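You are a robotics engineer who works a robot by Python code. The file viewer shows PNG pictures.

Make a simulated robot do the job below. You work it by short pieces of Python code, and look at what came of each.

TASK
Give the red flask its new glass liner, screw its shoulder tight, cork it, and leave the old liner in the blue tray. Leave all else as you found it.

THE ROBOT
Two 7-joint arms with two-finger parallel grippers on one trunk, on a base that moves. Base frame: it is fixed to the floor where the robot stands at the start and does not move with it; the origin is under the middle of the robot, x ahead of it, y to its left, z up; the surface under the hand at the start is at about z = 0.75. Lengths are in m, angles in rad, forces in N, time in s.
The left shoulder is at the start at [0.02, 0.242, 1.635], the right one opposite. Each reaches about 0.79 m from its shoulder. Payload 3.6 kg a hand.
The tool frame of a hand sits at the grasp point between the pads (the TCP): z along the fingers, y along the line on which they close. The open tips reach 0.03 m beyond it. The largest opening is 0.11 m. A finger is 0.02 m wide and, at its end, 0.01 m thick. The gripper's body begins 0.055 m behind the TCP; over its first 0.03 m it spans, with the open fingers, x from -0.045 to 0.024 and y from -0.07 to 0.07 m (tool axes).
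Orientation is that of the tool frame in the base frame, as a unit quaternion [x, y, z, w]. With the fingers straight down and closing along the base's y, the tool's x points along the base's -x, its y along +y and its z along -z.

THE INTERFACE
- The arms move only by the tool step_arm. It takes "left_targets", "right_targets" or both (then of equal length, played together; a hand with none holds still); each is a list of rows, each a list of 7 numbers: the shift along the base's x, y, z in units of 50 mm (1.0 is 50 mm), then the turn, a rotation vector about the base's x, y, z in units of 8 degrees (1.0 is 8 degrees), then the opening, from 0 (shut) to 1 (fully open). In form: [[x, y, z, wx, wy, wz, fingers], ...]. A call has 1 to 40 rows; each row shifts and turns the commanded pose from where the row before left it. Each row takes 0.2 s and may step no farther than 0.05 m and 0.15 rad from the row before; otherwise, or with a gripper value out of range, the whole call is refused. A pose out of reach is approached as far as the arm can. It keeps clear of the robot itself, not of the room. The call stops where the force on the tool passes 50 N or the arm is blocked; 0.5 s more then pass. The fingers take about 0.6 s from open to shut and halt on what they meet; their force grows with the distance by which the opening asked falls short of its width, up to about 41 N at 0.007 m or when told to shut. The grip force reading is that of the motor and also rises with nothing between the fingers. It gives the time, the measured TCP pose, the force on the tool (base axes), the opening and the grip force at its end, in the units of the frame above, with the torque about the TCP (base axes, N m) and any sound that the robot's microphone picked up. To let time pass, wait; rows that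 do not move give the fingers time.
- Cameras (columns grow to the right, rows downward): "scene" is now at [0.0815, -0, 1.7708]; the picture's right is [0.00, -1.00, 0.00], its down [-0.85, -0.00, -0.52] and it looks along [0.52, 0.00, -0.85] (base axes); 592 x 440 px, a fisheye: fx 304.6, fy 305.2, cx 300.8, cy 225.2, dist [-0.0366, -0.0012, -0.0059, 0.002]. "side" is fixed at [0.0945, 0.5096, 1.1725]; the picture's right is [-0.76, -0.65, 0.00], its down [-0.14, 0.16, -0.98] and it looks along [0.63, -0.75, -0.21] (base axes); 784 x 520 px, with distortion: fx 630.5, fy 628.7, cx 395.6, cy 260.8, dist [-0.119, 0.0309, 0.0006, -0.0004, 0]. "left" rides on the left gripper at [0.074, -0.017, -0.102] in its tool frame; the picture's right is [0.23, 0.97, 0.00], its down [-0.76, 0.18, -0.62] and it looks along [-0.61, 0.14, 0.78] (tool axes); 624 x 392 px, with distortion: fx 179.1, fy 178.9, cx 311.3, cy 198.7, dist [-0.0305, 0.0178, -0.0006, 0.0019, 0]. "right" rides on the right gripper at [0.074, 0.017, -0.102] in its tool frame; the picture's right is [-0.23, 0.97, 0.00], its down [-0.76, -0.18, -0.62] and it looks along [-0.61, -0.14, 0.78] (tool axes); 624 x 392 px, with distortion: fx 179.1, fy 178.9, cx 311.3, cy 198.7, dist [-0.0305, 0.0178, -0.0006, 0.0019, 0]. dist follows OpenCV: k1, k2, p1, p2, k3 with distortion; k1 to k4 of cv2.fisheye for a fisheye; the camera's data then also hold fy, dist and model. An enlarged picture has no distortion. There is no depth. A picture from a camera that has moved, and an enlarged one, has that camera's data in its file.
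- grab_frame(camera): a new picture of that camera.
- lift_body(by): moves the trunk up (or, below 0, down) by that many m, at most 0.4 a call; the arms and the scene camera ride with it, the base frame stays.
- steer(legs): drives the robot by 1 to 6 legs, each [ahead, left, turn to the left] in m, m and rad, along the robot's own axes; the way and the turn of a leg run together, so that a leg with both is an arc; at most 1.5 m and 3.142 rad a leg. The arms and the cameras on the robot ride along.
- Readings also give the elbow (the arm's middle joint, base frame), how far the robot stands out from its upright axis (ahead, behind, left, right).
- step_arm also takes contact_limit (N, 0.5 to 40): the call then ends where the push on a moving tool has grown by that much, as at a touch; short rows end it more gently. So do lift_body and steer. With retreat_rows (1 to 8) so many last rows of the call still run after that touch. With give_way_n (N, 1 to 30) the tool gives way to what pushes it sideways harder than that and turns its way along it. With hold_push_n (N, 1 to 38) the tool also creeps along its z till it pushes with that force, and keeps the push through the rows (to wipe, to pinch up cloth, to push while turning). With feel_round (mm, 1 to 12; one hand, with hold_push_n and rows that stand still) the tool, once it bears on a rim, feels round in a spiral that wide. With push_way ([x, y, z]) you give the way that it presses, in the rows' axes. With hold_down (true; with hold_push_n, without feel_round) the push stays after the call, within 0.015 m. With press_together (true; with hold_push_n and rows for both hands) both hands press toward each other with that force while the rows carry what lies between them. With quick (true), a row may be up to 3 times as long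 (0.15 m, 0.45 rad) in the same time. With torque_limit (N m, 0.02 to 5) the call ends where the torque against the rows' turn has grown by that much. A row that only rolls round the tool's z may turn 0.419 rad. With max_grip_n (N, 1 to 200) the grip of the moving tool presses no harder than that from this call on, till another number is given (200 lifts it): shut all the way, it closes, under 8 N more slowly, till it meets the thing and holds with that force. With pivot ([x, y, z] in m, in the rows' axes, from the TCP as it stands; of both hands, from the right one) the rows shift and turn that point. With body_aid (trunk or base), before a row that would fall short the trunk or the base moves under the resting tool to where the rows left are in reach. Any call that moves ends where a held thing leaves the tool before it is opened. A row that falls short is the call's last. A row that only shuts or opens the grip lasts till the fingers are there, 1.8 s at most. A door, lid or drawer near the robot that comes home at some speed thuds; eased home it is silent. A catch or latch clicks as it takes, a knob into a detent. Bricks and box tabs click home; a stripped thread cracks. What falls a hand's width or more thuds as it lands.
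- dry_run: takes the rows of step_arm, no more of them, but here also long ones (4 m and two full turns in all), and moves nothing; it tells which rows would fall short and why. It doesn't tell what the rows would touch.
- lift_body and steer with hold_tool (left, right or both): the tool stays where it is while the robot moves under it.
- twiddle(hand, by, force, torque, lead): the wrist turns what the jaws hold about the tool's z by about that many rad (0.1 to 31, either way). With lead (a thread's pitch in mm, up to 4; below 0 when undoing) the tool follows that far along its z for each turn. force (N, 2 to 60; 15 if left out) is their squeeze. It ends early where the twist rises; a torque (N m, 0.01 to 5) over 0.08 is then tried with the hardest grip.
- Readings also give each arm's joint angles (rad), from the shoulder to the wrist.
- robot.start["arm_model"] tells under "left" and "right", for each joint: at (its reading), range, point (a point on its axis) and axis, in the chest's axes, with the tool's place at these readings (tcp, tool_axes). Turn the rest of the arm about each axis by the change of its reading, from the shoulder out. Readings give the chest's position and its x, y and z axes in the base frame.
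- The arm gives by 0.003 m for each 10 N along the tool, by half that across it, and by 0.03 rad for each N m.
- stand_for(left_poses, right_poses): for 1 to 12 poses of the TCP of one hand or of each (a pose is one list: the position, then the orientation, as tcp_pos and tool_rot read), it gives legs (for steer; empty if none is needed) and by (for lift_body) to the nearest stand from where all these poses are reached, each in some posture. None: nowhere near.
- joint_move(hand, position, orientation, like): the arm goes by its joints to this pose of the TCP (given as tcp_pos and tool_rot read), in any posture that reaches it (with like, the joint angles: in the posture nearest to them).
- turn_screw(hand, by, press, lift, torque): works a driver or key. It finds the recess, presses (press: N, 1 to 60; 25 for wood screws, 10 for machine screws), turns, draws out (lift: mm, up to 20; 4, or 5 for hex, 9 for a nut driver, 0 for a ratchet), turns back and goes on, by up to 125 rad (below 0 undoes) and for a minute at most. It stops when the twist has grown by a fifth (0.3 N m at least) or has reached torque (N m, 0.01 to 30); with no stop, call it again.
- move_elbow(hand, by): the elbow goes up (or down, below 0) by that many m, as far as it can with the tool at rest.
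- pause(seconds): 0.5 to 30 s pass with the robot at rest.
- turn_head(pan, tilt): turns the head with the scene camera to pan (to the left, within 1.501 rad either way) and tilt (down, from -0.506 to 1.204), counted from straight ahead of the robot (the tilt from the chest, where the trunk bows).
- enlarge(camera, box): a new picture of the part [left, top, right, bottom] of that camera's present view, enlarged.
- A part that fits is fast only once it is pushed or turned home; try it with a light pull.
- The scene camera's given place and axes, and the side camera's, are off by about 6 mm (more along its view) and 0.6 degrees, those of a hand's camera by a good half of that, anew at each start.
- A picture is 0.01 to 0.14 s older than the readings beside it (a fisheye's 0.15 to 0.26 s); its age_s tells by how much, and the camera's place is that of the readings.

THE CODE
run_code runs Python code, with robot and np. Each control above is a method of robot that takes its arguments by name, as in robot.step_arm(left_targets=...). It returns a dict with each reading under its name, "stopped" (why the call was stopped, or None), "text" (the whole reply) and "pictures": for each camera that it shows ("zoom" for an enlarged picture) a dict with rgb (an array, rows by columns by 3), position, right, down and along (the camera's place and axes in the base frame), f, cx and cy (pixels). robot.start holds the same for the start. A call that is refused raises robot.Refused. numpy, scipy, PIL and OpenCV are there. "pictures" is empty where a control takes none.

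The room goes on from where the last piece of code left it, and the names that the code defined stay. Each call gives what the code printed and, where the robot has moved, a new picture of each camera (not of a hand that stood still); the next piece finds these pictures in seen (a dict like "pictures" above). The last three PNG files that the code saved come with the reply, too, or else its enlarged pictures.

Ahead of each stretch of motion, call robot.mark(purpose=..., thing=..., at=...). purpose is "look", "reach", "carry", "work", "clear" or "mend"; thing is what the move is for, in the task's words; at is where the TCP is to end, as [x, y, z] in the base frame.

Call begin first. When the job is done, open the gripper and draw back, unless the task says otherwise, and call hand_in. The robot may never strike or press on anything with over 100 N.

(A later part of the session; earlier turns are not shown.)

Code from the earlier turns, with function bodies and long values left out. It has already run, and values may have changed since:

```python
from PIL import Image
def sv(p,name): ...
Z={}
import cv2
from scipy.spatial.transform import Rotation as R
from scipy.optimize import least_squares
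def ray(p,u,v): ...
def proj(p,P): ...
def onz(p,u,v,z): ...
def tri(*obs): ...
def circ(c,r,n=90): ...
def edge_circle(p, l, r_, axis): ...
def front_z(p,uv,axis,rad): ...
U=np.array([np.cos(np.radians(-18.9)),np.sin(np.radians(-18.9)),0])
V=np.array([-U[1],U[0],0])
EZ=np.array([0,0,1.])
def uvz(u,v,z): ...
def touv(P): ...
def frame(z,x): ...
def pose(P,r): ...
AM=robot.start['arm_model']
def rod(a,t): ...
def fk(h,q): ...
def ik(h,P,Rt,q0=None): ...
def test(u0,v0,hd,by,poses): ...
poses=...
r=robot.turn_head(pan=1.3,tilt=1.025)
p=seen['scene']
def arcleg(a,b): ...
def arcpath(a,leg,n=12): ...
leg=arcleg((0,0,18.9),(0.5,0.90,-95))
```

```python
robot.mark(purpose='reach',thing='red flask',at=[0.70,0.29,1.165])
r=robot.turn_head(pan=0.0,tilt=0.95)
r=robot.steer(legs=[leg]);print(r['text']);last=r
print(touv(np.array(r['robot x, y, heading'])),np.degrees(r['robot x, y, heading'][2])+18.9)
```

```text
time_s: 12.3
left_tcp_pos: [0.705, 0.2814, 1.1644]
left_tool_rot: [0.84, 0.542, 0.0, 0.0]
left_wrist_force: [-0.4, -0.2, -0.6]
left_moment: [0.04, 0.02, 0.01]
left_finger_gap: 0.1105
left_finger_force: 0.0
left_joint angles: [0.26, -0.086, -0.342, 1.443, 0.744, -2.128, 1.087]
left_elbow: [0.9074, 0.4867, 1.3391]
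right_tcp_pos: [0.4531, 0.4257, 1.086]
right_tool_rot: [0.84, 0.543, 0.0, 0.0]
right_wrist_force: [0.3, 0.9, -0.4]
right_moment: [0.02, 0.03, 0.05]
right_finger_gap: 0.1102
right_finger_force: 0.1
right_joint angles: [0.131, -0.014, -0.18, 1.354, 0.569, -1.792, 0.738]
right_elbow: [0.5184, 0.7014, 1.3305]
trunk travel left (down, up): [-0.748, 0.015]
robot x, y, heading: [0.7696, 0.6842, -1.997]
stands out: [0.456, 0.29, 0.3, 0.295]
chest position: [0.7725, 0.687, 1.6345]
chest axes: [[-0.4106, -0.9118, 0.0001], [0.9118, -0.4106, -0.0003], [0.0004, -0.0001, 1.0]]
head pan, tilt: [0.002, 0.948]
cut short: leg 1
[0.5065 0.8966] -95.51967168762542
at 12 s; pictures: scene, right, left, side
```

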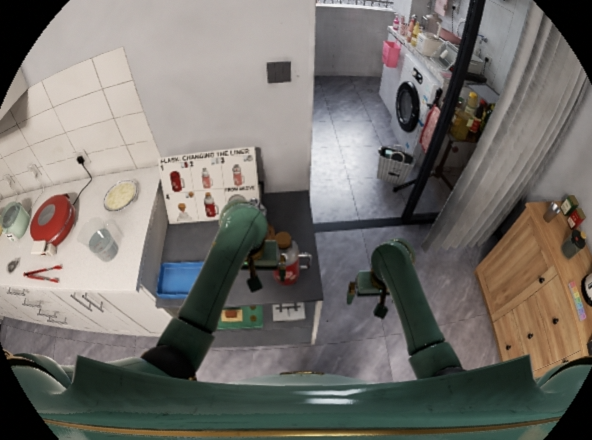

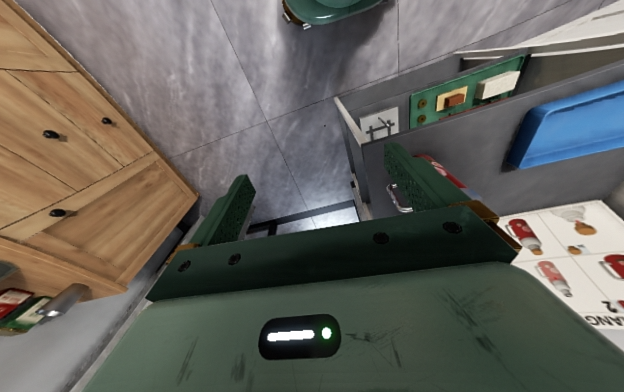

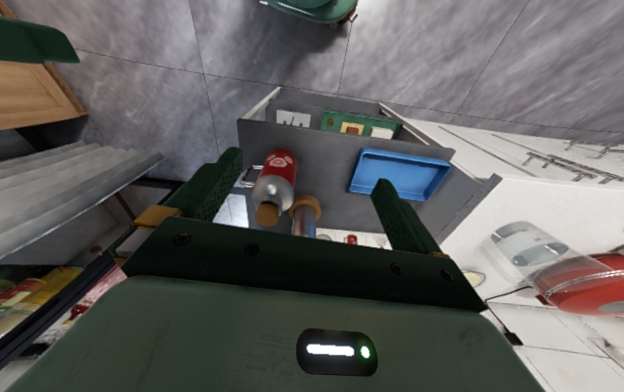

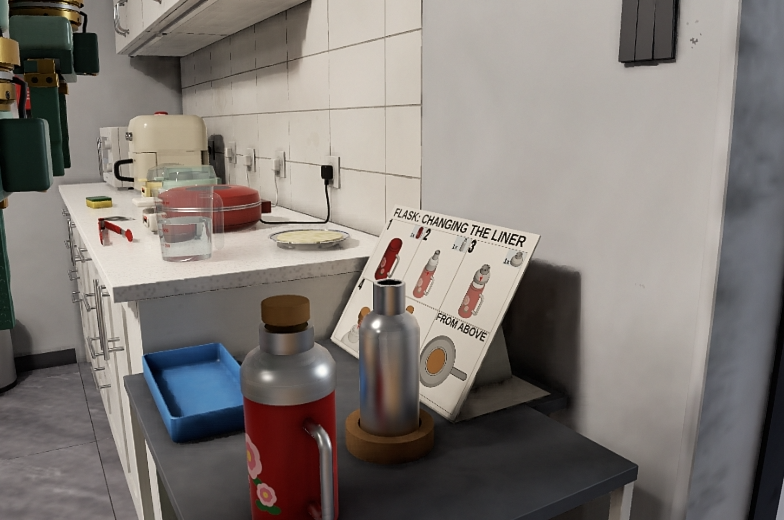

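```python
print(last['stopped'],[k for k in last])
for name,cam,box in [('sc2','scene',[150,140,330,320]),('lf2','left',[225,135,335,240]),('lt2','left',[335,135,465,215])]:
    r=robot.enlarge(camera=cam,box=box); Z[name]=r['pictures']['zoom']; sv(Z[name],name+'.png')
robot.mark(purpose='reach',thing='red flask',at=[0.705,0.281,1.08])
r=robot.lift_body(by=-0.08,hold_tool='right');print(r['stopped'],r['left_tcp_pos'],r['right_tcp_pos'])
r=robot.lift_body(by=-0.22,hold_tool='left');print(r['text']);last=r
```

```text
None ['stopped', 'text', 'time_s', 'left_tcp_pos', 'left_tool_rot', 'left_wrist_force', 'left_moment', 'left_finger_gap', 'left_finger_force', 'left_joint angles', 'left_elbow', 'right_tcp_pos', 'right_tool_rot', 'right_wrist_force', 'right_moment', 'right_finger_gap', 'right_finger_force', 'right_joint angles', 'right_elbow', 'trunk travel left (down, up)', 'robot x, y, heading', 'stands out', 'chest position', 'chest axes', 'head pan, tilt', 'cut short', 'pictures']
None [0.7044, 0.2818, 1.1081] [0.4527, 0.4257, 1.0864]
time_s: 14.7
left_tcp_pos: [0.7046, 0.2813, 1.1077]
left_tool_rot: [0.841, 0.542, 0.0, 0.0]
left_wrist_force: [-0.4, -0.1, -0.4]
left_moment: [-0.01, 0.0, 0.01]
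left_finger_gap: 0.1105
left_finger_force: 0.1
left_joint angles: [0.255, -0.113, -0.309, 1.508, 0.768, -2.232, 1.117]
left_elbow: [0.8993, 0.4907, 1.2678]
left hand out of reach, approached as far as the arm can: row 1
right_tcp_pos: [0.4543, 0.4251, 1.0654]
right_tool_rot: [0.84, 0.543, 0.0, 0.0]
right_wrist_force: [0.0, -0.3, 0.1]
right_moment: [0.05, -0.03, -0.01]
right_finger_gap: 0.1102
right_finger_force: 0.1
right_joint angles: [0.103, -0.08, -0.103, 1.578, 0.637, -2.082, 0.81]
right_elbow: [0.5459, 0.6998, 1.2526]
trunk travel left (down, up): [-0.672, 0.091]
robot x, y, heading: [0.7695, 0.6843, -1.997]
stands out: [0.455, 0.29, 0.301, 0.299]
chest position: [0.7701, 0.6873, 1.5579]
chest axes: [[-0.4104, -0.9119, -0.0024], [0.9119, -0.4104, 0.0001], [-0.0011, -0.0022, 1.0]]
head pan, tilt: [0.002, 0.948]
at 15 s; pictures: scene, right, left, side, sc2.png, lf2.png, lt2.png
```

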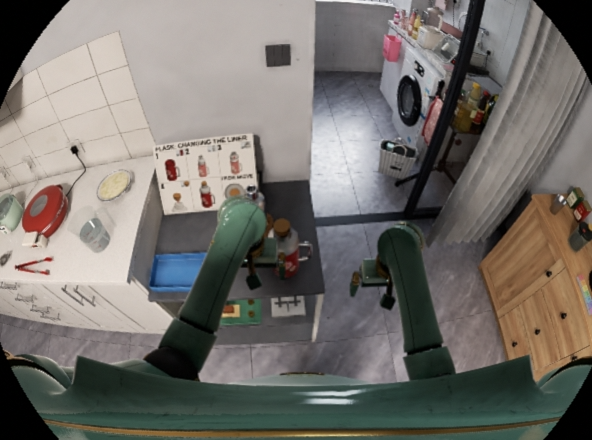

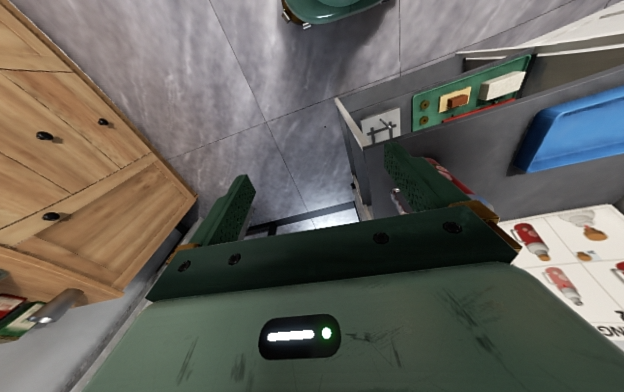

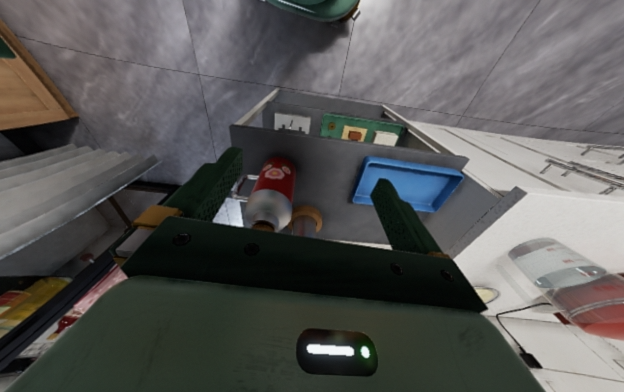

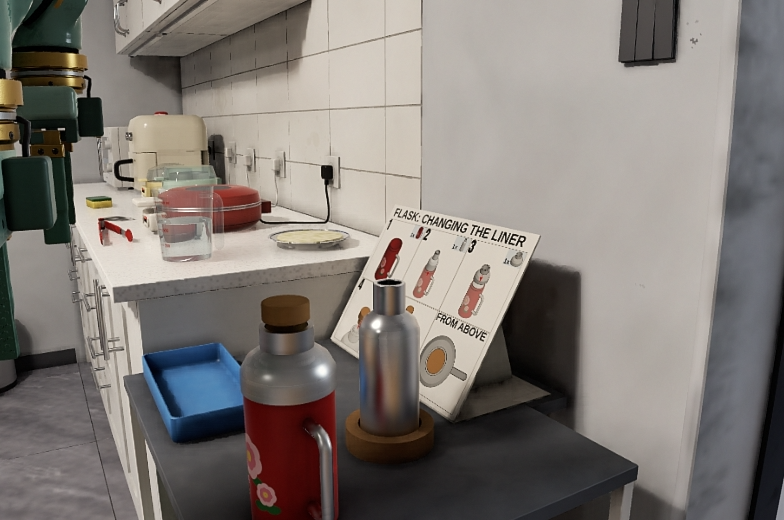

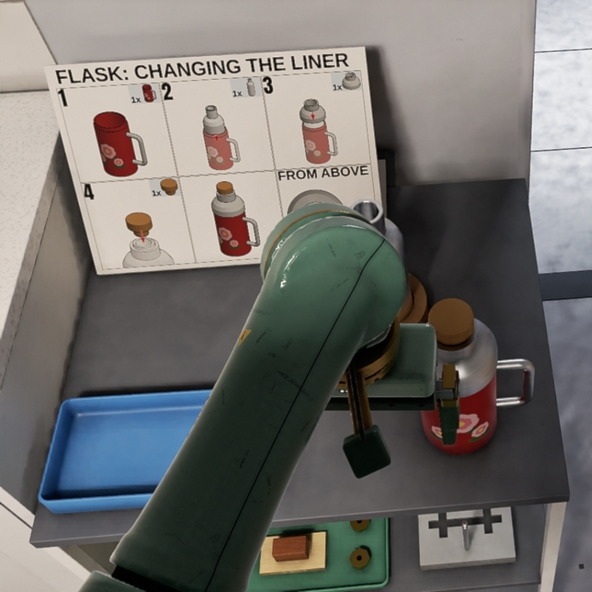

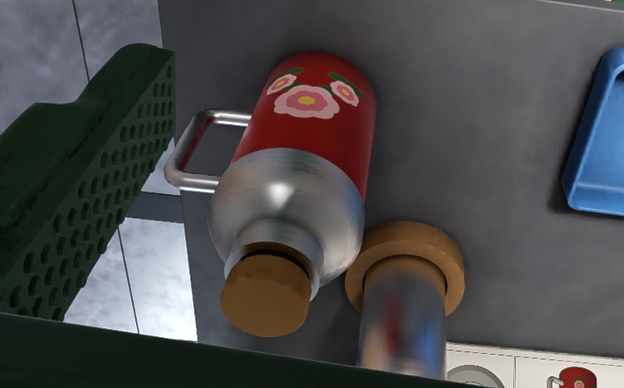

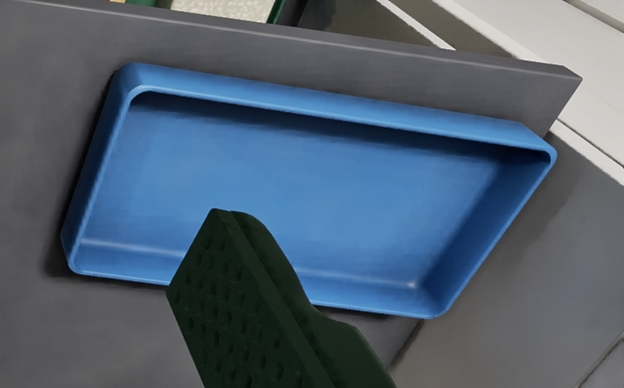

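```python
from scipy.spatial.transform import Slerp
def cur(h,r=None):
    r=r or last;return np.array(r[h+'_tcp_pos']),R.from_quat(r[h+'_tool_rot'])
def row(dp,dr,g): return [*map(float,np.array(dp)/0.05),*map(float,np.array(dr)/np.radians(8)),float(g)]
for h in ['left','right']:
    print(h,robot.dry_run(**{h+'_targets':[row([0,0,.02],[0,0,0],1)]*12})['text'])
print('cork',tri((Z['flask'],306,66),(Z['lf'],300,329),(Z['rf'],440,327),(Z['lf2'],264,304),(Z['sc2'],452,316)))
print('cork',tri((Z['flask'],306,66),(Z['lf2'],264,304)))
print('liner',tri((Z['flask'],516,24),(Z['scene'],286.5,239.5),(Z['sc2'],366,211)))
print('bar',tri((Z['handle'],422,330),(Z['lf2'],185,145),(Z['sc2'],529,383)))
for uv in [(128,83),(557,150),(440,320),(66,274)]: print(touv(onz(Z['lt2'],*uv,.791)))
print('cart',touv(onz(Z['lt2'],583,78,.75)),touv(onz(Z['lt2'],0,0,.75)))
```

```text
left every row is in reach
right every row is in reach
cork (array([0.5755, 0.1191, 0.9997]), [0.0032, 0.0032, 0.0028, 0.0017, 0.0028])
cork (array([0.5754, 0.1157, 0.9977]), [0.0002, 0.0002])
liner (array([ 0.6059, -0.079 ,  0.9739]), [0.0036, 0.0023, 0.0039])
bar (array([0.4934, 0.147 , 0.8435]), [0.0045, 0.0007, 0.0051])
[0.7337 0.383 ]
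[1.0119 0.3764]
[1.0127 0.2387]
[0.7343 0.2423]
cart [1.0352 0.4093] [0.6555 0.4076]
at 15 s; pictures: scene, side
```

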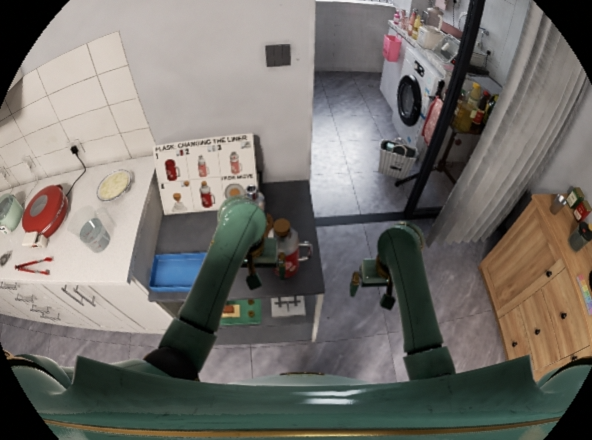

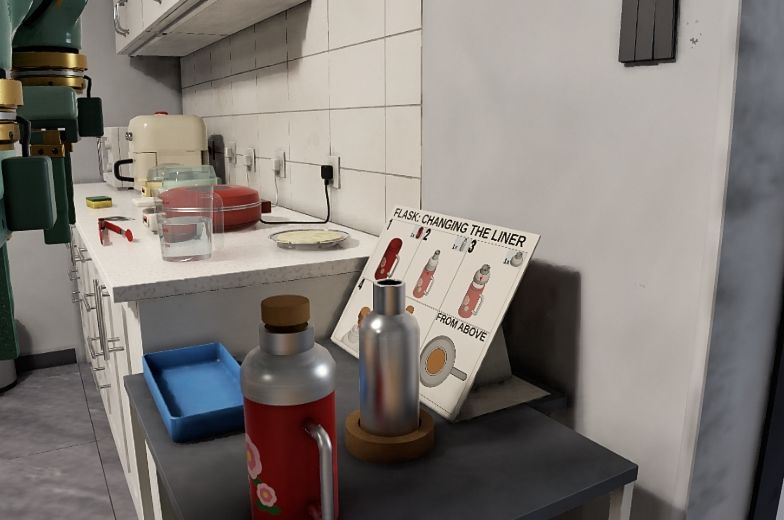

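```python
def jac(h,q):
    p,r,pts=fk(h,q);J=np.zeros((6,7));Je=np.zeros((3,7))
    for i in range(7):
        d=np.array(q,float);d[i]+=1e-5;p2,r2,pts2=fk(h,d);J[:3,i]=(p2-p)/1e-5;J[3:,i]=R.from_matrix(r2@r.T).as_rotvec()/1e-5;Je[:,i]=(pts2[3]-pts[3])/1e-5
    return J,Je
for up in [0,0.03,0.06]:
    q=np.array(last['left_joint angles']);z0=fk('left',q)[2][3][2]
    while fk('left',q)[2][3][2]<z0+up-1e-6 :
        J,Je=jac('left',q);n=np.linalg.svd(J)[2][-1];n*=np.sign((Je@n)[1]);q=q+0.01*n
    print('elbow up',up,q,fk('left',q)[2][3])
    for i in range(22):
        J,_=jac('left',q);q=q+np.linalg.pinv(J)@[0,0,.01,0,0,0]
        if i in(1,7,14,21):print('  ',i,np.round(q,3),fk('left',q)[2][3])
```

```text
elbow up 0 [ 0.255 -0.113 -0.309  1.508  0.768 -2.232  1.117] [ 0.1244  0.1978 -0.2918]
   1 [ 0.253 -0.149 -0.272  1.566  0.792 -2.341  1.148] [ 0.1236  0.1875 -0.2903]
   7 [ 0.266 -0.316 -0.133  1.709  0.835 -2.681  1.222] [ 0.1251  0.1412 -0.2771]
   14 [ 0.347 -0.592  0.063  1.826  0.771 -3.023  1.228] [ 0.1352  0.0691 -0.2342]
   21 [ 0.523 -0.835  0.249  1.89   0.624 -3.229  1.186] [ 0.1512  0.0153 -0.1717]
elbow up 0.03 [ 0.4913  0.2574 -0.84    1.5081  1.2147 -2.0483  1.4717] [ 0.1817  0.3002 -0.2615]
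   1 [ 0.503  0.266 -0.827  1.566  1.28  -2.138  1.538] [ 0.1847  0.303  -0.2589]
   7 [ 0.573  0.293 -0.815  1.709  1.534 -2.401  1.778] [ 0.2017  0.3116 -0.245 ]
   14 [ 0.77   0.374 -0.915  1.825  1.908 -2.571  2.088] [ 0.2404  0.3343 -0.2019]
   21 [ 1.025  0.446 -1.036  1.888  2.203 -2.582  2.27 ] [ 0.2772  0.3537 -0.1386]
elbow up 0.06 [ 0.6506  0.3626 -1.1002  1.5081  1.3314 -1.8797  1.5449] [ 0.2124  0.3281 -0.2312]
   1 [ 0.673  0.379 -1.095  1.566  1.39  -1.948  1.603] [ 0.2166  0.3333 -0.2256]
   7 [ 0.766  0.422 -1.094  1.71   1.594 -2.131  1.784] [ 0.2338  0.346  -0.2033]
   14 [ 0.932  0.465 -1.128  1.826  1.864 -2.278  1.989] [ 0.2603  0.3582 -0.1631]
   21 [ 1.14   0.496 -1.179  1.888  2.125 -2.349  2.142] [ 0.2852  0.3667 -0.1095]
at 15 s; pictures: none, as the robot has not moved
```

```python
robot.mark(purpose='reach',thing='red flask',at=[0.705,0.281,1.108])
r=robot.move_elbow(hand='left',by=0.045);print(r['stopped'],r['left_joint angles'],r['left_tcp_pos'])
r=robot.lift_body(by=-0.22,hold_tool='left');print(r['text']);last=r
```

```text
None [0.545, 0.297, -0.932, 1.51, 1.257, -1.993, 1.504] [0.7048, 0.2809, 1.1081]
time_s: 19.7
left_tcp_pos: [0.705, 0.2823, 1.1091]
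left_tool_rot: [0.84, 0.542, 0.0, 0.0]
left_wrist_force: [-0.5, 0.3, -0.1]
left_moment: [0.01, -0.01, -0.01]
left_finger_gap: 0.1105
left_finger_force: 0.1
left_joint angles: [1.108, 0.475, -1.094, 1.941, 2.187, -2.489, 2.269]
left_elbow: [0.9788, 0.2707, 1.2107]
right_tcp_pos: [0.4534, 0.4251, 0.8484]
right_tool_rot: [0.84, 0.543, 0.0, 0.0]
right_wrist_force: [0.3, -0.5, -0.1]
right_moment: [0.05, 0.02, 0.01]
right_finger_gap: 0.1102
right_finger_force: 0.1
right_joint angles: [0.096, -0.087, -0.099, 1.641, 0.634, -2.1, 0.81]
right_elbow: [0.5431, 0.7, 1.0302]
trunk travel left (down, up): [-0.452, 0.311]
robot x, y, heading: [0.7695, 0.6843, -1.997]
stands out: [0.457, 0.29, 0.432, 0.3]
chest position: [0.7648, 0.6722, 1.3396]
chest axes: [[-0.41, -0.9109, -0.0463], [0.9119, -0.4104, 0.0], [-0.019, -0.0422, 0.9989]]
head pan, tilt: [0.002, 0.948]
at 20 s; pictures: scene, right, side
```

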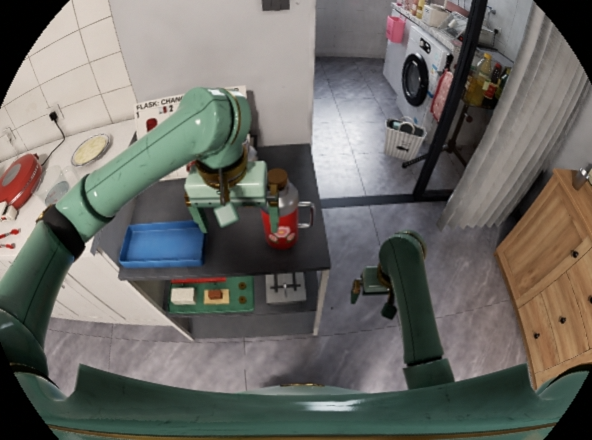

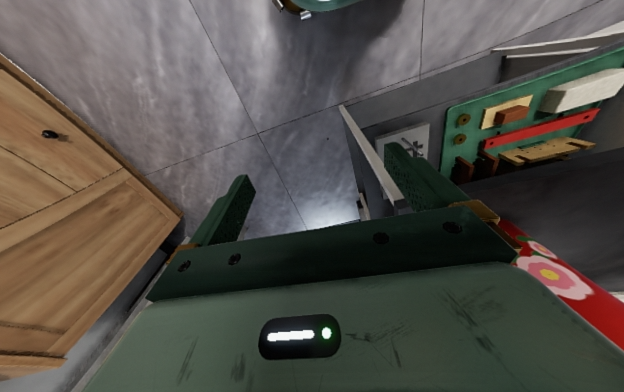

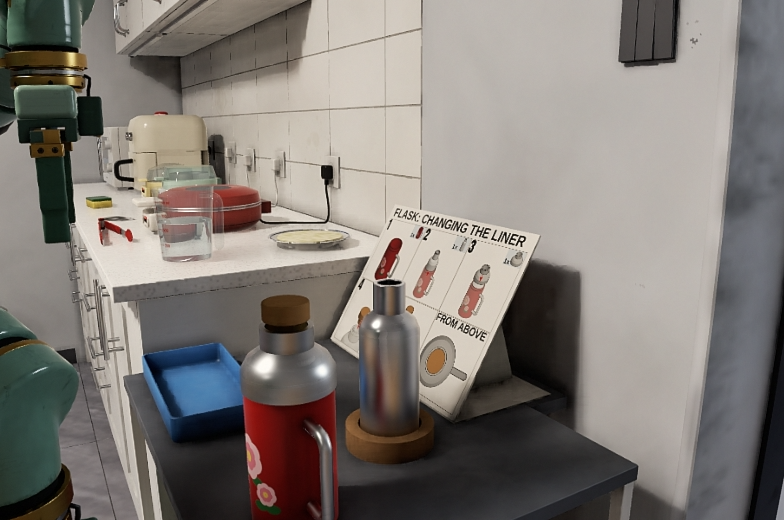

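```python
F=np.array([0.5745,0.1170,0]);L=np.array([0.6050,-0.0790,0]);print(touv(F),touv(L))
def at(A,z): return np.array([A[0],A[1],z])
def hdir(deg): a=np.radians(deg);return np.cos(a)*U+np.sin(a)*V
def down(camdeg,tilt=0):
    # fingers down, camera toward cart direction camdeg; tilt leans the wrist toward the camera side
    c=hdir(camdeg);t=np.radians(tilt);return frame(-EZ*np.cos(t)-c*np.sin(t),c*np.cos(t)-EZ*np.sin(t))
def longrows(P0,R0,wps,g=1):
    out=[]
    for P,Rr in wps: out.append(row(P-P0,(Rr*R0.inv()).as_rotvec(),g));P0,R0=P,Rr
    return out
def rel(st,wps):
    x,y,h=last['robot x, y, heading'];T=R.from_euler('z',h-np.radians(st[2]-18.9));C=uvz(st[0],st[1],0)
    return [(T.apply(P-C)+[x,y,0],T*Rr) for P,Rr in wps]
def holdR(yaw,pitch): return frame(hdir(-90+yaw)*np.cos(np.radians(pitch))-EZ*np.sin(np.radians(pitch)),EZ)
def ikw(h,P,Rr,q0=None):
    C=np.array(last['chest position']);Rc=np.array(last['chest axes']).T
    return ik(h,Rc.T@(P-C),Rc.T@Rr.as_matrix(),q0)
RH=holdR(5,8);ah=hdir(-85)
for st in [(0.60,0.735,-97),(0.62,0.75,-100),(0.58,0.76,-97)]:
    print(st)
    P0,R0=cur('right');w=rel(st,[(at(F,.84)-ah*.085,RH),(at(F,.84)-ah*.008,RH)])
    rv=(w[0][1]*R0.inv()).as_rotvec();a=np.linalg.norm(rv)
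    for ang in [a,a-2*np.pi]:
        W0=P0-R0.apply([0,0,.19]);W1=w[0][0]-w[0][1].apply([0,0,.19]);mid=[]
        for s in np.linspace(0,1,9)[1:-1]:
            Rm=R.from_rotvec(rv/a*ang*s)*R0;mid.append((W0+(W1-W0)*s+Rm.apply([0,0,.19]),Rm))
        print(' R',round(ang,2),touv(mid[3][1].apply([0,0,1])),robot.dry_run(right_targets=longrows(P0,R0,mid+w))['text'])
    print(' ',ikw('right',*w[0]),ikw('right',*w[1]))
    P0,R0=cur('left')
    w=rel(st,[(at(F,1.07),down(45)),(at(F,1.01),down(45)),(at(F,1.07),down(45)),(uvz(.68,.215,1.0),down(0)),(uvz(.68,.215,.8),down(0)),(uvz(.645,.32,.82),down(0)),(at(F,1.08),down(0)),
      (at(F,.965),down(0,65)),(at(F,1.17),down(0,65)),(uvz(.77,.31,1.02),down(0,60)),(uvz(.77,.31,.80),down(0,-25)),(uvz(.7,.25,1.05),down(30,0)),(at(L,1.03),down(65,15)),(at(L,.97),down(65,15)),(at(L,1.08),down(65,15)),(at(F,1.18),down(65,15)),(at(F,.97),down(65,15))])
    print(' L',robot.dry_run(left_targets=longrows(P0,R0,w))['text'])
```

```text
[0.5056 0.2968] [0.598  0.1212]
(0.6, 0.735, -97)
 R 2.99 [ 0.6606 -0.4504] every row is in reach
 R -3.3 [-0.6507 -0.5405] every row is in reach
  (array([-0.2976, -0.3057, -0.0589,  1.2883,  2.8123, -0.5244,  0.2085]), np.float64(1.6822272601118998e-05)) (array([-0.0548, -0.3442,  0.0055,  1.0729,  2.8123, -0.4954,  0.1653]), np.float64(1.6969190776979077e-05))
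 L every row is in reach
(0.62, 0.75, -100)
 R 2.95 [ 0.6718 -0.4235] every row is in reach
 R -3.34 [-0.636  -0.5673] every row is in reach
  (array([-0.2312, -0.2495, -0.1043,  1.2561,  2.8123, -0.4801,  0.238 ]), np.float64(1.5421629363353547e-05)) (array([ 0.019 , -0.3044, -0.0332,  1.0056,  2.8123, -0.4799,  0.1995]), np.float64(1.5691469902128543e-05))
 L every row is in reach
(0.58, 0.76, -97)
 R 2.99 [ 0.6606 -0.4504] every row is in reach
 R -3.3 [-0.6507 -0.5405] every row is in reach
  (array([-0.2197, -0.3514, -0.0446,  1.2038,  2.8123, -0.5199,  0.1629]), np.float64(0.0013800807879212522)) (array([ 0.1544, -0.0641, -0.6635,  0.9336,  0.7896,  0.6541,  2.1839]), np.float64(6.0719318928621986e-06))
 L left hand would fall short: row 5 (row 5: the arm is stretched; short by 0.015 m and 0.0 rad; another posture of the arm reaches the last pose; with body_aid the robot looks for a place from which the rows are in reach)
at 20 s; pictures: scene, side
```

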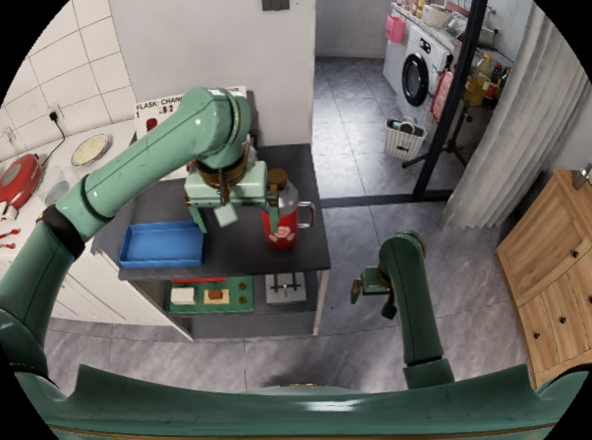

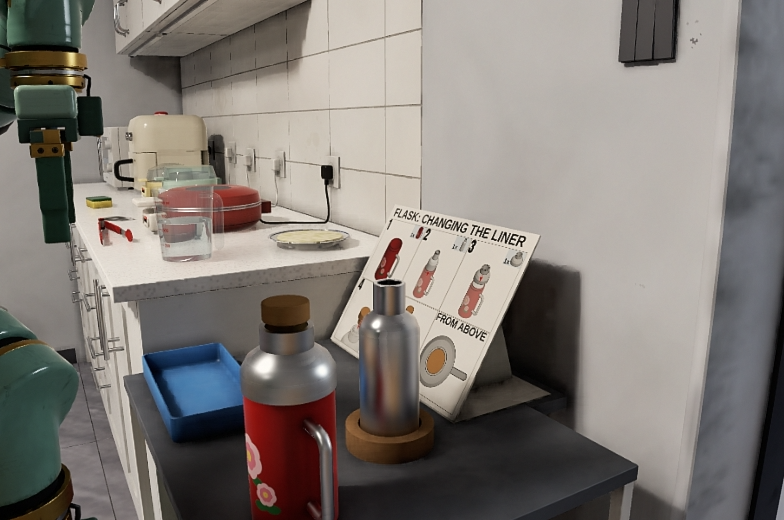

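```python
def ik2(h,P,Rr,q0):
    C=np.array(last['chest position']);Rc=np.array(last['chest axes']).T;P=Rc.T@(P-C);Rt=Rc.T@Rr.as_matrix()
    def f(q):
        p,r,_=fk(h,q);return np.r_[p-P,0.2*R.from_matrix(r@Rt.T).as_rotvec(),0.01*(q[1]+0.03),1e-3*(q-q0)]
    s=least_squares(f,q0);return s.x,np.linalg.norm(s.fun[:6])
ST=(0.605,0.73,-97)
P0,R0=cur('right');w=rel(ST,[(at(F,.85)-ah*.095,RH),(at(F,.84)-ah*.008,RH)])
rv=(w[0][1]*R0.inv()).as_rotvec();a=np.linalg.norm(rv)
for ang in [a,a-2*np.pi]:
    W0=P0-R0.apply([0,0,.19]);W1=w[0][0]-w[0][1].apply([0,0,.19]);mid=[]
    for s in np.linspace(0,1,13)[1:-1]:
        Rm=R.from_rotvec(rv/a*ang*s)*R0;mid.append((W0+(W1-W0)*s+Rm.apply([0,0,.19]),Rm))
    q=np.array(last['right_joint angles']);print(ang,robot.dry_run(right_targets=longrows(P0,R0,mid+w))['text'])
    for P,Rr in mid+w:
        q,e=ik2('right',P,Rr,q);print('  ',np.round(q,2),round(e,4),np.round(touv(P),3),round(P[2],3))
```

```text
2.9860066865639654 every row is in reach
   [ 0.06 -0.03 -0.17  1.65  0.79 -2.    1.03] 0.0 [0.33  0.563] 0.837
   [ 0.01 -0.03 -0.2   1.65  0.86 -1.85  1.16] 0.0 [0.367 0.57 ] 0.831
   [-0.04 -0.03 -0.22  1.65  0.91 -1.67  1.25] 0.0 [0.4   0.573] 0.83
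   [-0.08 -0.03 -0.24  1.64  0.94 -1.46  1.32] 0.0 [0.428 0.572] 0.832
   [-0.12 -0.03 -0.26  1.63  0.98 -1.24  1.36] 0.0 [0.45  0.567] 0.837
   [-0.16 -0.03 -0.28  1.61  1.02 -1.02  1.39] 0.0 [0.464 0.56 ] 0.843
   [-0.19 -0.03 -0.3   1.59  1.09 -0.78  1.39] 0.0 [0.471 0.553] 0.85
   [-0.22 -0.03 -0.32  1.56  1.21 -0.56  1.33] 0.0 [0.47  0.547] 0.856
   [-0.25 -0.03 -0.34  1.53  1.51 -0.35  1.11] 0.0 [0.462 0.543] 0.86
   [-0.28 -0.07 -0.32  1.48  2.16 -0.26  0.56] 0.0 [0.448 0.542] 0.861
   [-0.31 -0.09 -0.31  1.44  2.95 -0.31 -0.03] 0.0 [0.429 0.546] 0.858
   [-0.31 -0.07 -0.36  1.38  3.62 -0.48 -0.38] 0.0 [0.407 0.555] 0.85
   [-0.   -0.05 -0.49  1.1   3.98 -0.54 -0.54] 0.0 [0.417 0.469] 0.84
-3.297178620615621 every row is in reach
   [ 0.06 -0.03 -0.18  1.65  0.47 -2.03  0.63] 0.0 [0.265 0.561] 0.838
   [ 0.01 -0.02 -0.2   1.65  0.23 -1.92  0.39] 0.0 [0.242 0.567] 0.834
   [-0.04 -0.02 -0.22  1.65 -0.01 -1.78  0.16] 0.0 [0.224 0.566] 0.834
   [-0.08 -0.02 -0.25  1.64 -0.26 -1.61 -0.05] 0.0 [0.212 0.561] 0.839
   [-0.12 -0.02 -0.27  1.63 -0.5  -1.44 -0.23] 0.0 [0.209 0.553] 0.847
   [-0.16 -0.02 -0.29  1.61 -0.74 -1.26 -0.38] 0.0 [0.215 0.543] 0.856
   [-0.19 -0.02 -0.31  1.59 -0.98 -1.09 -0.5 ] 0.0 [0.231 0.534] 0.865
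   [-0.22 -0.02 -0.33  1.56 -1.24 -0.93 -0.58] 0.0 [0.255 0.528] 0.871
   [-0.25 -0.02 -0.35  1.52 -1.51 -0.79 -0.62] 0.0 [0.287 0.525] 0.874
   [-0.27 -0.02 -0.37  1.48 -1.81 -0.67 -0.61] 0.0 [0.324 0.529] 0.872
   [-0.28 -0.02 -0.4   1.44 -2.13 -0.57 -0.57] 0.0 [0.365 0.538] 0.864
   [-0.29 -0.02 -0.44  1.38 -2.47 -0.51 -0.5 ] 0.0 [0.407 0.555] 0.85
   [ 0.   -0.04 -0.51  1.1  -2.26 -0.55 -0.56] 0.0 [0.417 0.469] 0.84
at 20 s; pictures: scene, side
```

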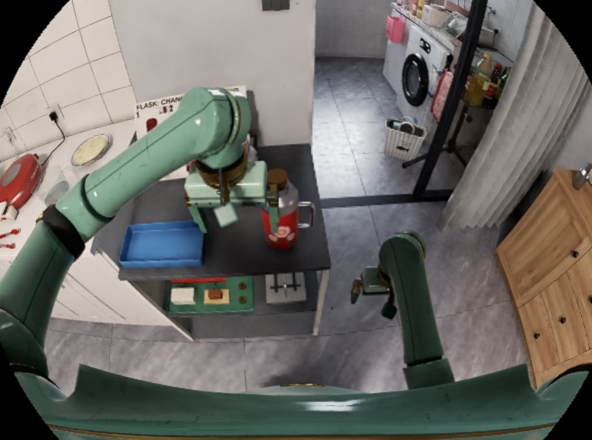

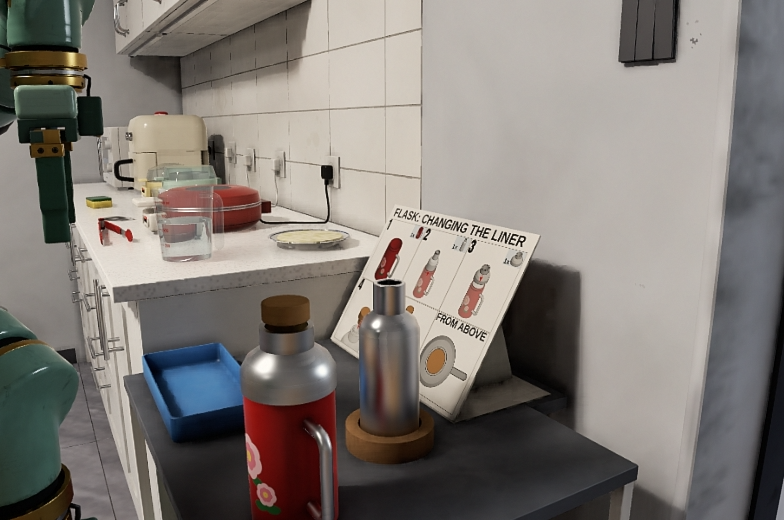

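```python
def dense(wps,blend=0.03):
    # polyline of (P,R) with rounded corners
    n=len(wps);Ps=np.array([w[0] for w in wps]);sl=Slerp(np.arange(n),R.concatenate([w[1] for w in wps]))
    ln=[max(np.linalg.norm(Ps[i+1]-Ps[i]),1e-6) for i in range(n-1)]
    b=[0]+[(blend[i-1] if np.ndim(blend) else blend) for i in range(1,n-1)]+[0]
    ts=np.linspace(0,n-1,60*(n-1)+1);out=[]
    for t in ts:
        i=min(int(t),n-2);P=Ps[i]+(Ps[i+1]-Ps[i])*(t-i);k=int(round(t))
        if 0<k<n-1 and b[k]>0:
            f0=min(b[k]/ln[k-1],.5);f1=min(b[k]/ln[k],.5)
            if k-f0<=t<=k+f1:
                s=.5*(t-k+f0)/f0 if t<k else .5+.5*(t-k)/f1
                A=Ps[k]-(Ps[k]-Ps[k-1])*f0;B=Ps[k]+(Ps[k+1]-Ps[k])*f1;P=(1-s)**2*A+2*s*(1-s)*Ps[k]+s*s*B
        out.append(P)
    return np.array(out),sl(ts),ts,sl
def plan(h,wps,g,v=0.03,w=0.12,blend=0.03,n=None,start=None,g0=None):
    Ps,Rs,ts,sl=dense([start or cur(h)]+list(wps),blend)
    c=np.r_[0,np.cumsum(np.maximum(np.linalg.norm(np.diff(Ps,axis=0),axis=1)/v,(Rs[1:]*Rs[:-1].inv()).magnitude()/w)+1e-9)]
    if n is None:n=max(2,int(np.ceil(c[-1]+2)))
    wt=np.minimum(1,np.minimum(np.arange(1,n+1),np.arange(n,0,-1))/3);s=np.r_[0,np.cumsum(wt)]/wt.sum()*c[-1]
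    t=np.clip(np.interp(s,c,ts),0,ts[-1]);P=np.stack([np.interp(t,ts,Ps[:,k]) for k in range(3)],1);Rr=sl(t)
    g0=G[h] if g0 is None else g0
    gs=np.interp(t,np.arange(len(g)+1),[g0]+list(g)) if np.ndim(g) else np.full(n+1,g)
    return [row(P[i+1]-P[i],(Rr[i+1]*Rr[i].inv()).as_rotvec(),gs[i+1]) for i in range(n)]
G={'left':1.,'right':1.}
def show(r):
    global last;last=r
    for h in['left','right']:
        P,Rr=cur(h,r);print(h,P,'uv',touv(P),'z',np.round(Rr.apply([0,0,1]),3),'F',r[h+'_wrist_force'],'M',r[h+'_moment'],'gap',r[h+'_finger_gap'],r[h+'_finger_force'],'q',r[h+'_joint angles'])
    std=('left_tcp','left_tool','left_wrist_force:','left_moment','left_finger','left_joint','left_elbow','right_tcp','right_tool','right_wrist_force:','right_moment','right_finger','right_joint','right_elbow','trunk travel','robot x','stands out','chest axes','head pan')
    print(' | '.join(l for l in r['text'].splitlines() if not l.startswith(std)),'| stopped:',r['stopped']);return r
def run(left=None,right=None,**kw):
    if left:kw['left_targets']=left;G['left']=left[-1][6]
    if right:kw['right_targets']=right;G['right']=right[-1][6]
    return show(robot.step_arm(**kw))
def zoom(name,cam,box):
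    Z[name]=robot.enlarge(camera=cam,box=[int(b) for b in box])['pictures']['zoom'];sv(Z[name],name+'.png');return Z[name]
rows=plan('right',mid+w[:1],1,w=0.145,blend=0);print(len(rows),robot.dry_run(right_targets=rows)['text'])
robot.mark(purpose='reach',thing='red flask',at=list(at(F,.85)-ah*.095))
run(right=rows)
x,y,h=last['robot x, y, heading'];leg=arcleg((*touv(np.array([x,y])),np.degrees(h)+18.9),ST);print(leg)
if np.linalg.norm(cur('right')[0]-w[0][0])<0.005 and (cur('right')[1]*w[0][1].inv()).magnitude()<0.03:
    show(robot.steer(legs=[leg]));print(touv(np.array(last['robot x, y, heading'])),np.degrees(last['robot x, y, heading'][2])+18.9)
```

```text
25 every row is in reach
left [0.7044 0.2822 1.108 ] uv [0.575  0.4952] z [ 0.  0. -1.] F [-0.5, -0.5, -0.4] M [-0.01, -0.01, -0.01] gap 0.1105 0.1 q [1.108, 0.475, -1.094, 1.941, 2.189, -2.489, 2.269]
right [0.5667 0.394  0.8488] uv [0.4085 0.5563] z [-0.213 -0.967 -0.137] F [-0.7, 0.8, 0.3] M [-0.02, 0.02, -0.04] gap 0.1102 0.1 q [0.546, 0.34, -1.93, 1.374, -0.583, -1.669, -0.442]
time_s: 25.0 | right joints allow a turn about the tool's z of: [3.665, -2.967] | chest position: [0.765, 0.6726, 1.3382] | stopped: None
[0.15491538350244521, 0.11623135250577846, -0.025836603061427564]
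left [0.7343 0.0933 1.1081] uv [0.6645 0.3261] z [ 0.001 -0.002 -1.   ] F [0.0, -0.2, 0.5] M [0.0, -0.02, -0.01] gap 0.1105 0.1 q [1.108, 0.475, -1.094, 1.941, 2.189, -2.489, 2.269]
right [0.5999 0.2103 0.8477] uv [0.4994 0.3933] z [-0.24  -0.961 -0.135] F [0.5, 0.1, 0.2] M [0.01, -0.01, 0.02] gap 0.1102 0.0 q [0.545, 0.342, -1.929, 1.375, -0.583, -1.669, -0.438]
time_s: 27.4 | chest position: [0.8046, 0.4813, 1.3381] | stopped: None
[0.6106 0.7334] -96.72288305740011
at 27 s; pictures: scene, right, left, side
```

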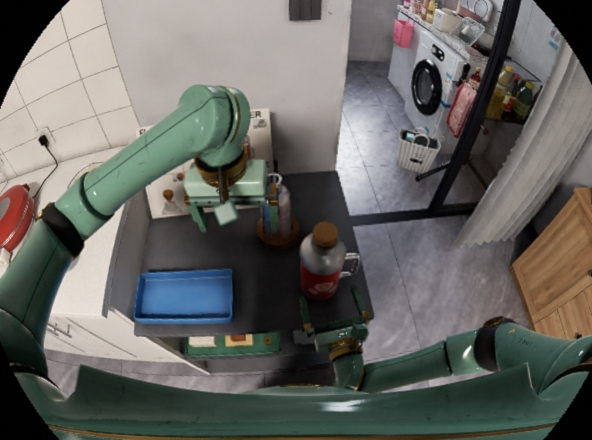

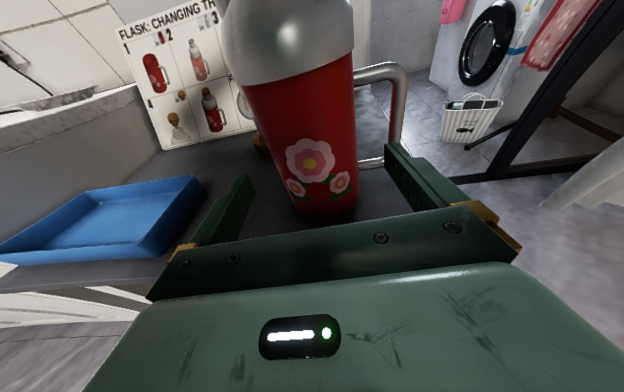

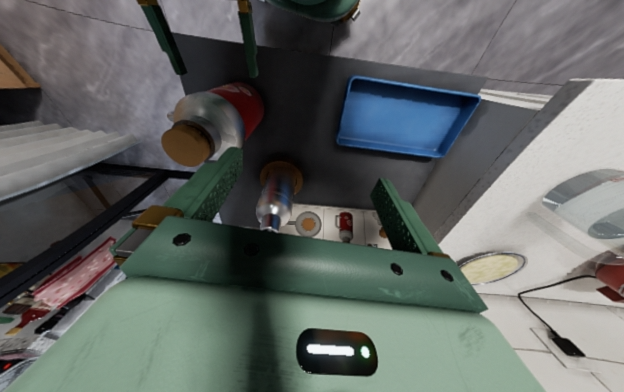

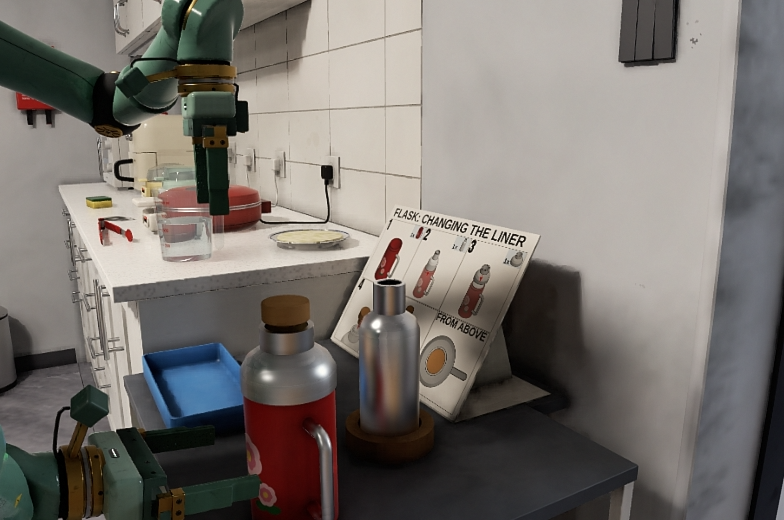

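```python
def fingers(h,r=None):
    r=r or last;P,Rr=cur(h,r);g=r[h+'_finger_gap']/2;out=[]
    for s in(1,-1):
        out.append(P+Rr.apply([[.01,s*g,-.04],[.01,s*g,.03],[-.01,s*g,.03],[-.01,s*g,-.04]]))
        out.append(P+Rr.apply([[.01,s*g,.03],[.01,s*(g+.01),.03],[-.01,s*(g+.01),.03],[-.01,s*g,.03]]))
    return out
def overlay(p,lines,name):
    im=np.clip(255*(p['rgb']/255.)**0.7,0,255).astype(np.uint8).copy()
    for l in lines:
        l=np.array(l)
        if ((l-p['position'])@p['along']).min()<0.01: continue
        cv2.polylines(im,[np.round(proj(p,l)*16).astype(np.int32)],False,(0,255,255),1,cv2.LINE_AA,4)
    Image.fromarray(im).save(name+'.png')
def flask(F): return [circ(at(F,z),d/2) for z,d in[(.75,.095),(.9066,.0993),(.9523,.056),(.9745,.056),(.9995,.049)]]
def liner(L,top=.9768): return [circ(at(L,top+z),d/2) for z,d in[(0,.0416),(-.0374,.0416)]]
ln=flask(F)+fingers('right')+fingers('left')+liner(L)+[circ(at(L,.783),.0596)]
overlay(zoom('a','right',[170,0,470,260]),ln,'a');overlay(zoom('b','left',[120,0,330,240]),ln,'b');overlay(zoom('c','side',[130,270,440,520]),ln,'c')
```

```text
at 27 s; pictures: a.png, b.png, c.png
```

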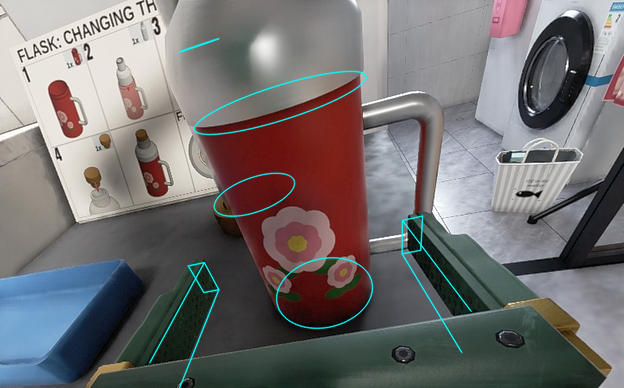

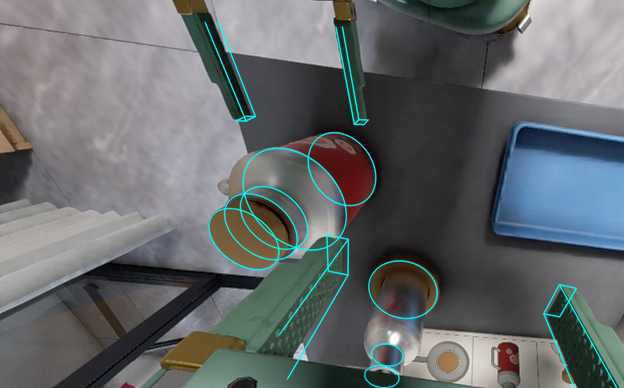

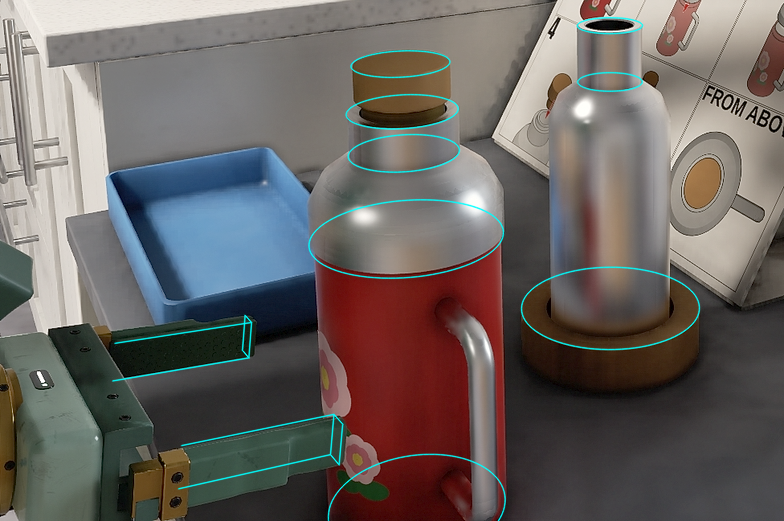

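```python
F=np.array([0.5758,0.1162,0])
rr=plan('right',[(at(F,.844)-ah*.06,RH),(at(F,.84)-ah*.008,RH)],1,v=.01,n=11)
rl=plan('left',[(at(F,1.09),down(45)),(at(F,1.05),down(45))],[.68,.65],n=11,blend=.04)
robot.mark(purpose='reach',thing='red flask',at=list(at(F,.84)-ah*.008))
run(left=rl,right=rr)
ln=flask(F)+fingers('right')+fingers('left')
overlay(zoom('a','right',[120,0,520,280]),ln,'a');overlay(zoom('b','left',[200,60,420,260]),ln,'b');overlay(zoom('c','side',[180,220,400,520]),ln,'c')
```

```text
left [0.5752 0.1159 1.0505] uv [0.5066 0.296 ] z [ 0.003  0.003 -1.   ] F [-0.9, -0.5, -0.5] M [0.02, -0.02, 0.0] gap 0.0721 0.0 q [1.033, -0.063, -1.066, 1.316, 1.726, -2.363, 1.332]
right [0.577  0.1226 0.8386] uv [0.5062 0.3029] z [-0.24  -0.961 -0.135] F [-0.1, 0.2, 0.4] M [0.01, -0.01, 0.03] gap 0.1102 0.1 q [0.656, 0.206, -1.913, 1.098, -0.579, -1.445, -0.41]
time_s: 30.1 | left joints allow a turn about the tool's z of: [4.363, -1.745] | right joints allow a turn about the tool's z of: [3.665, -2.967] | chest position: [0.8042, 0.4808, 1.338] | stopped: None
at 30 s; pictures: scene, right, left, side, a.png, b.png, c.png
```

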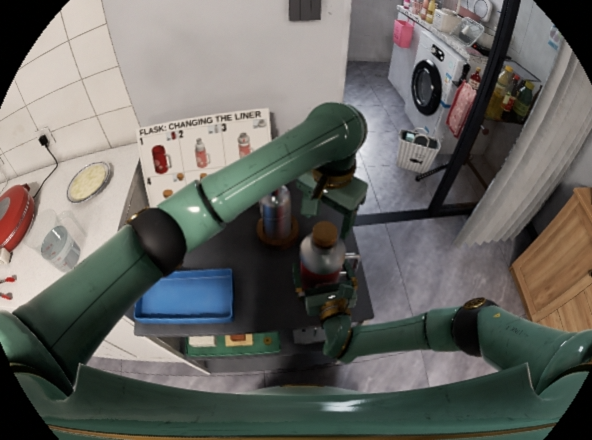

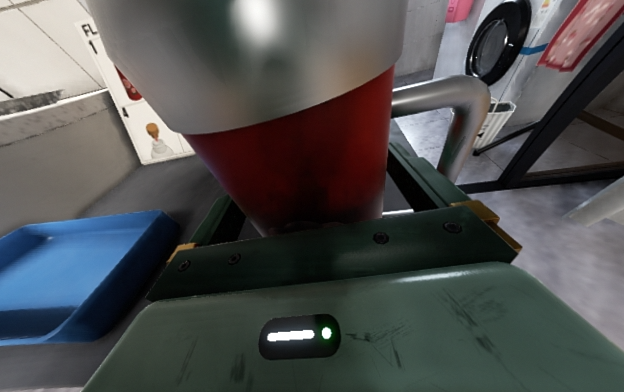

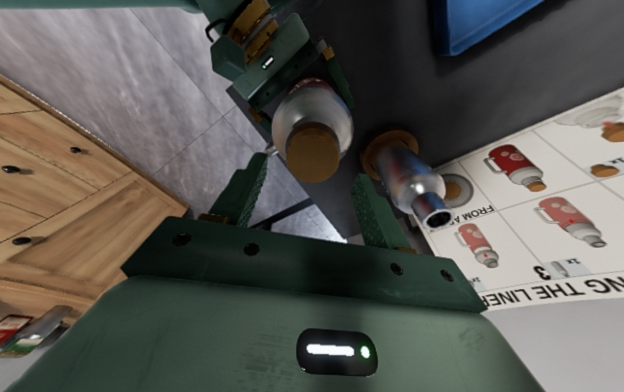

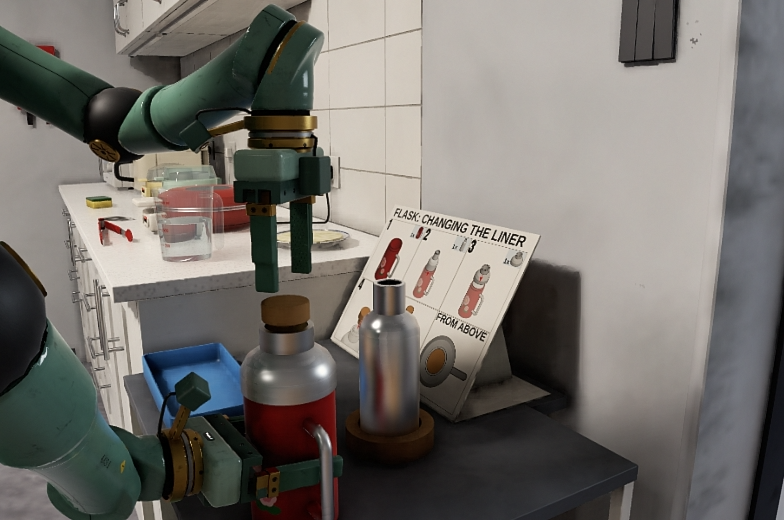

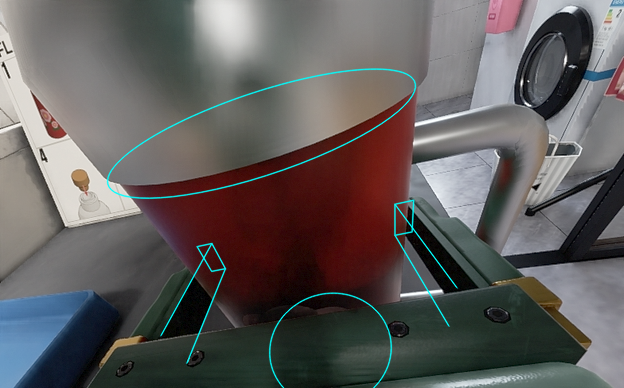

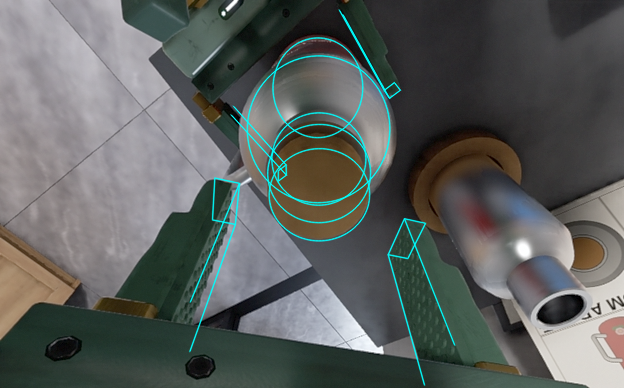

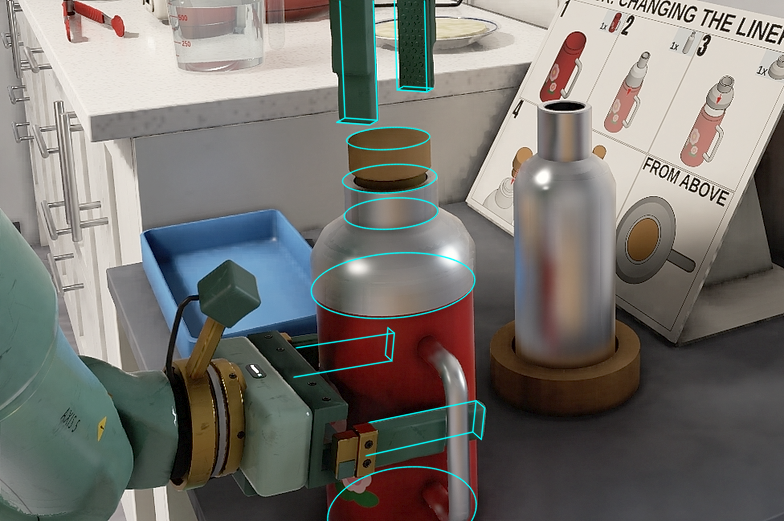

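```python
zoom('nl','left',[390,160,480,240])
print('liner',tri((Z['ltop'],388.5,66.5),(Z['b'],561,309)))
rl=plan('left',[(at(F,1.011),down(45))],.62,n=5)
rr=[row([0,0,0],[0,0,0],g) for g in[.93,.87,.8,.5,0]]
robot.mark(purpose='reach',thing='cork',at=list(at(F,1.011)))
run(left=rl,right=rr)
ln=flask(F)+fingers('left')
overlay(zoom('b','left',[240,110,390,240]),ln,'b');overlay(zoom('c','side',[230,270,350,400]),ln,'c')
```

```text
liner (array([ 0.6095, -0.0842,  0.9747]), [0.0, 0.0])
left [0.5757 0.1161 1.0097] uv [0.5071 0.2963] z [ 0.    -0.002 -1.   ] F [0.6, -0.2, -0.9] M [-0.06, 0.01, 0.02] gap 0.0678 0.1 q [0.96, -0.068, -1.075, 1.271, 1.566, -2.241, 1.216]
right [0.5768 0.1232 0.8397] uv [0.5058 0.3034] z [-0.241 -0.961 -0.138] F [-0.1, 0.7, -2.5] M [0.06, 0.03, 0.01] gap 0.0951 40.7 q [0.656, 0.209, -1.913, 1.101, -0.579, -1.445, -0.412]
time_s: 32.0 | left joints allow a turn about the tool's z of: [4.189, -1.745] | right joints allow a turn about the tool's z of: [3.665, -2.967] | chest position: [0.8038, 0.4815, 1.3372] | stopped: None
at 32 s; pictures: scene, right, left, side, nl.png, b.png, c.png
```

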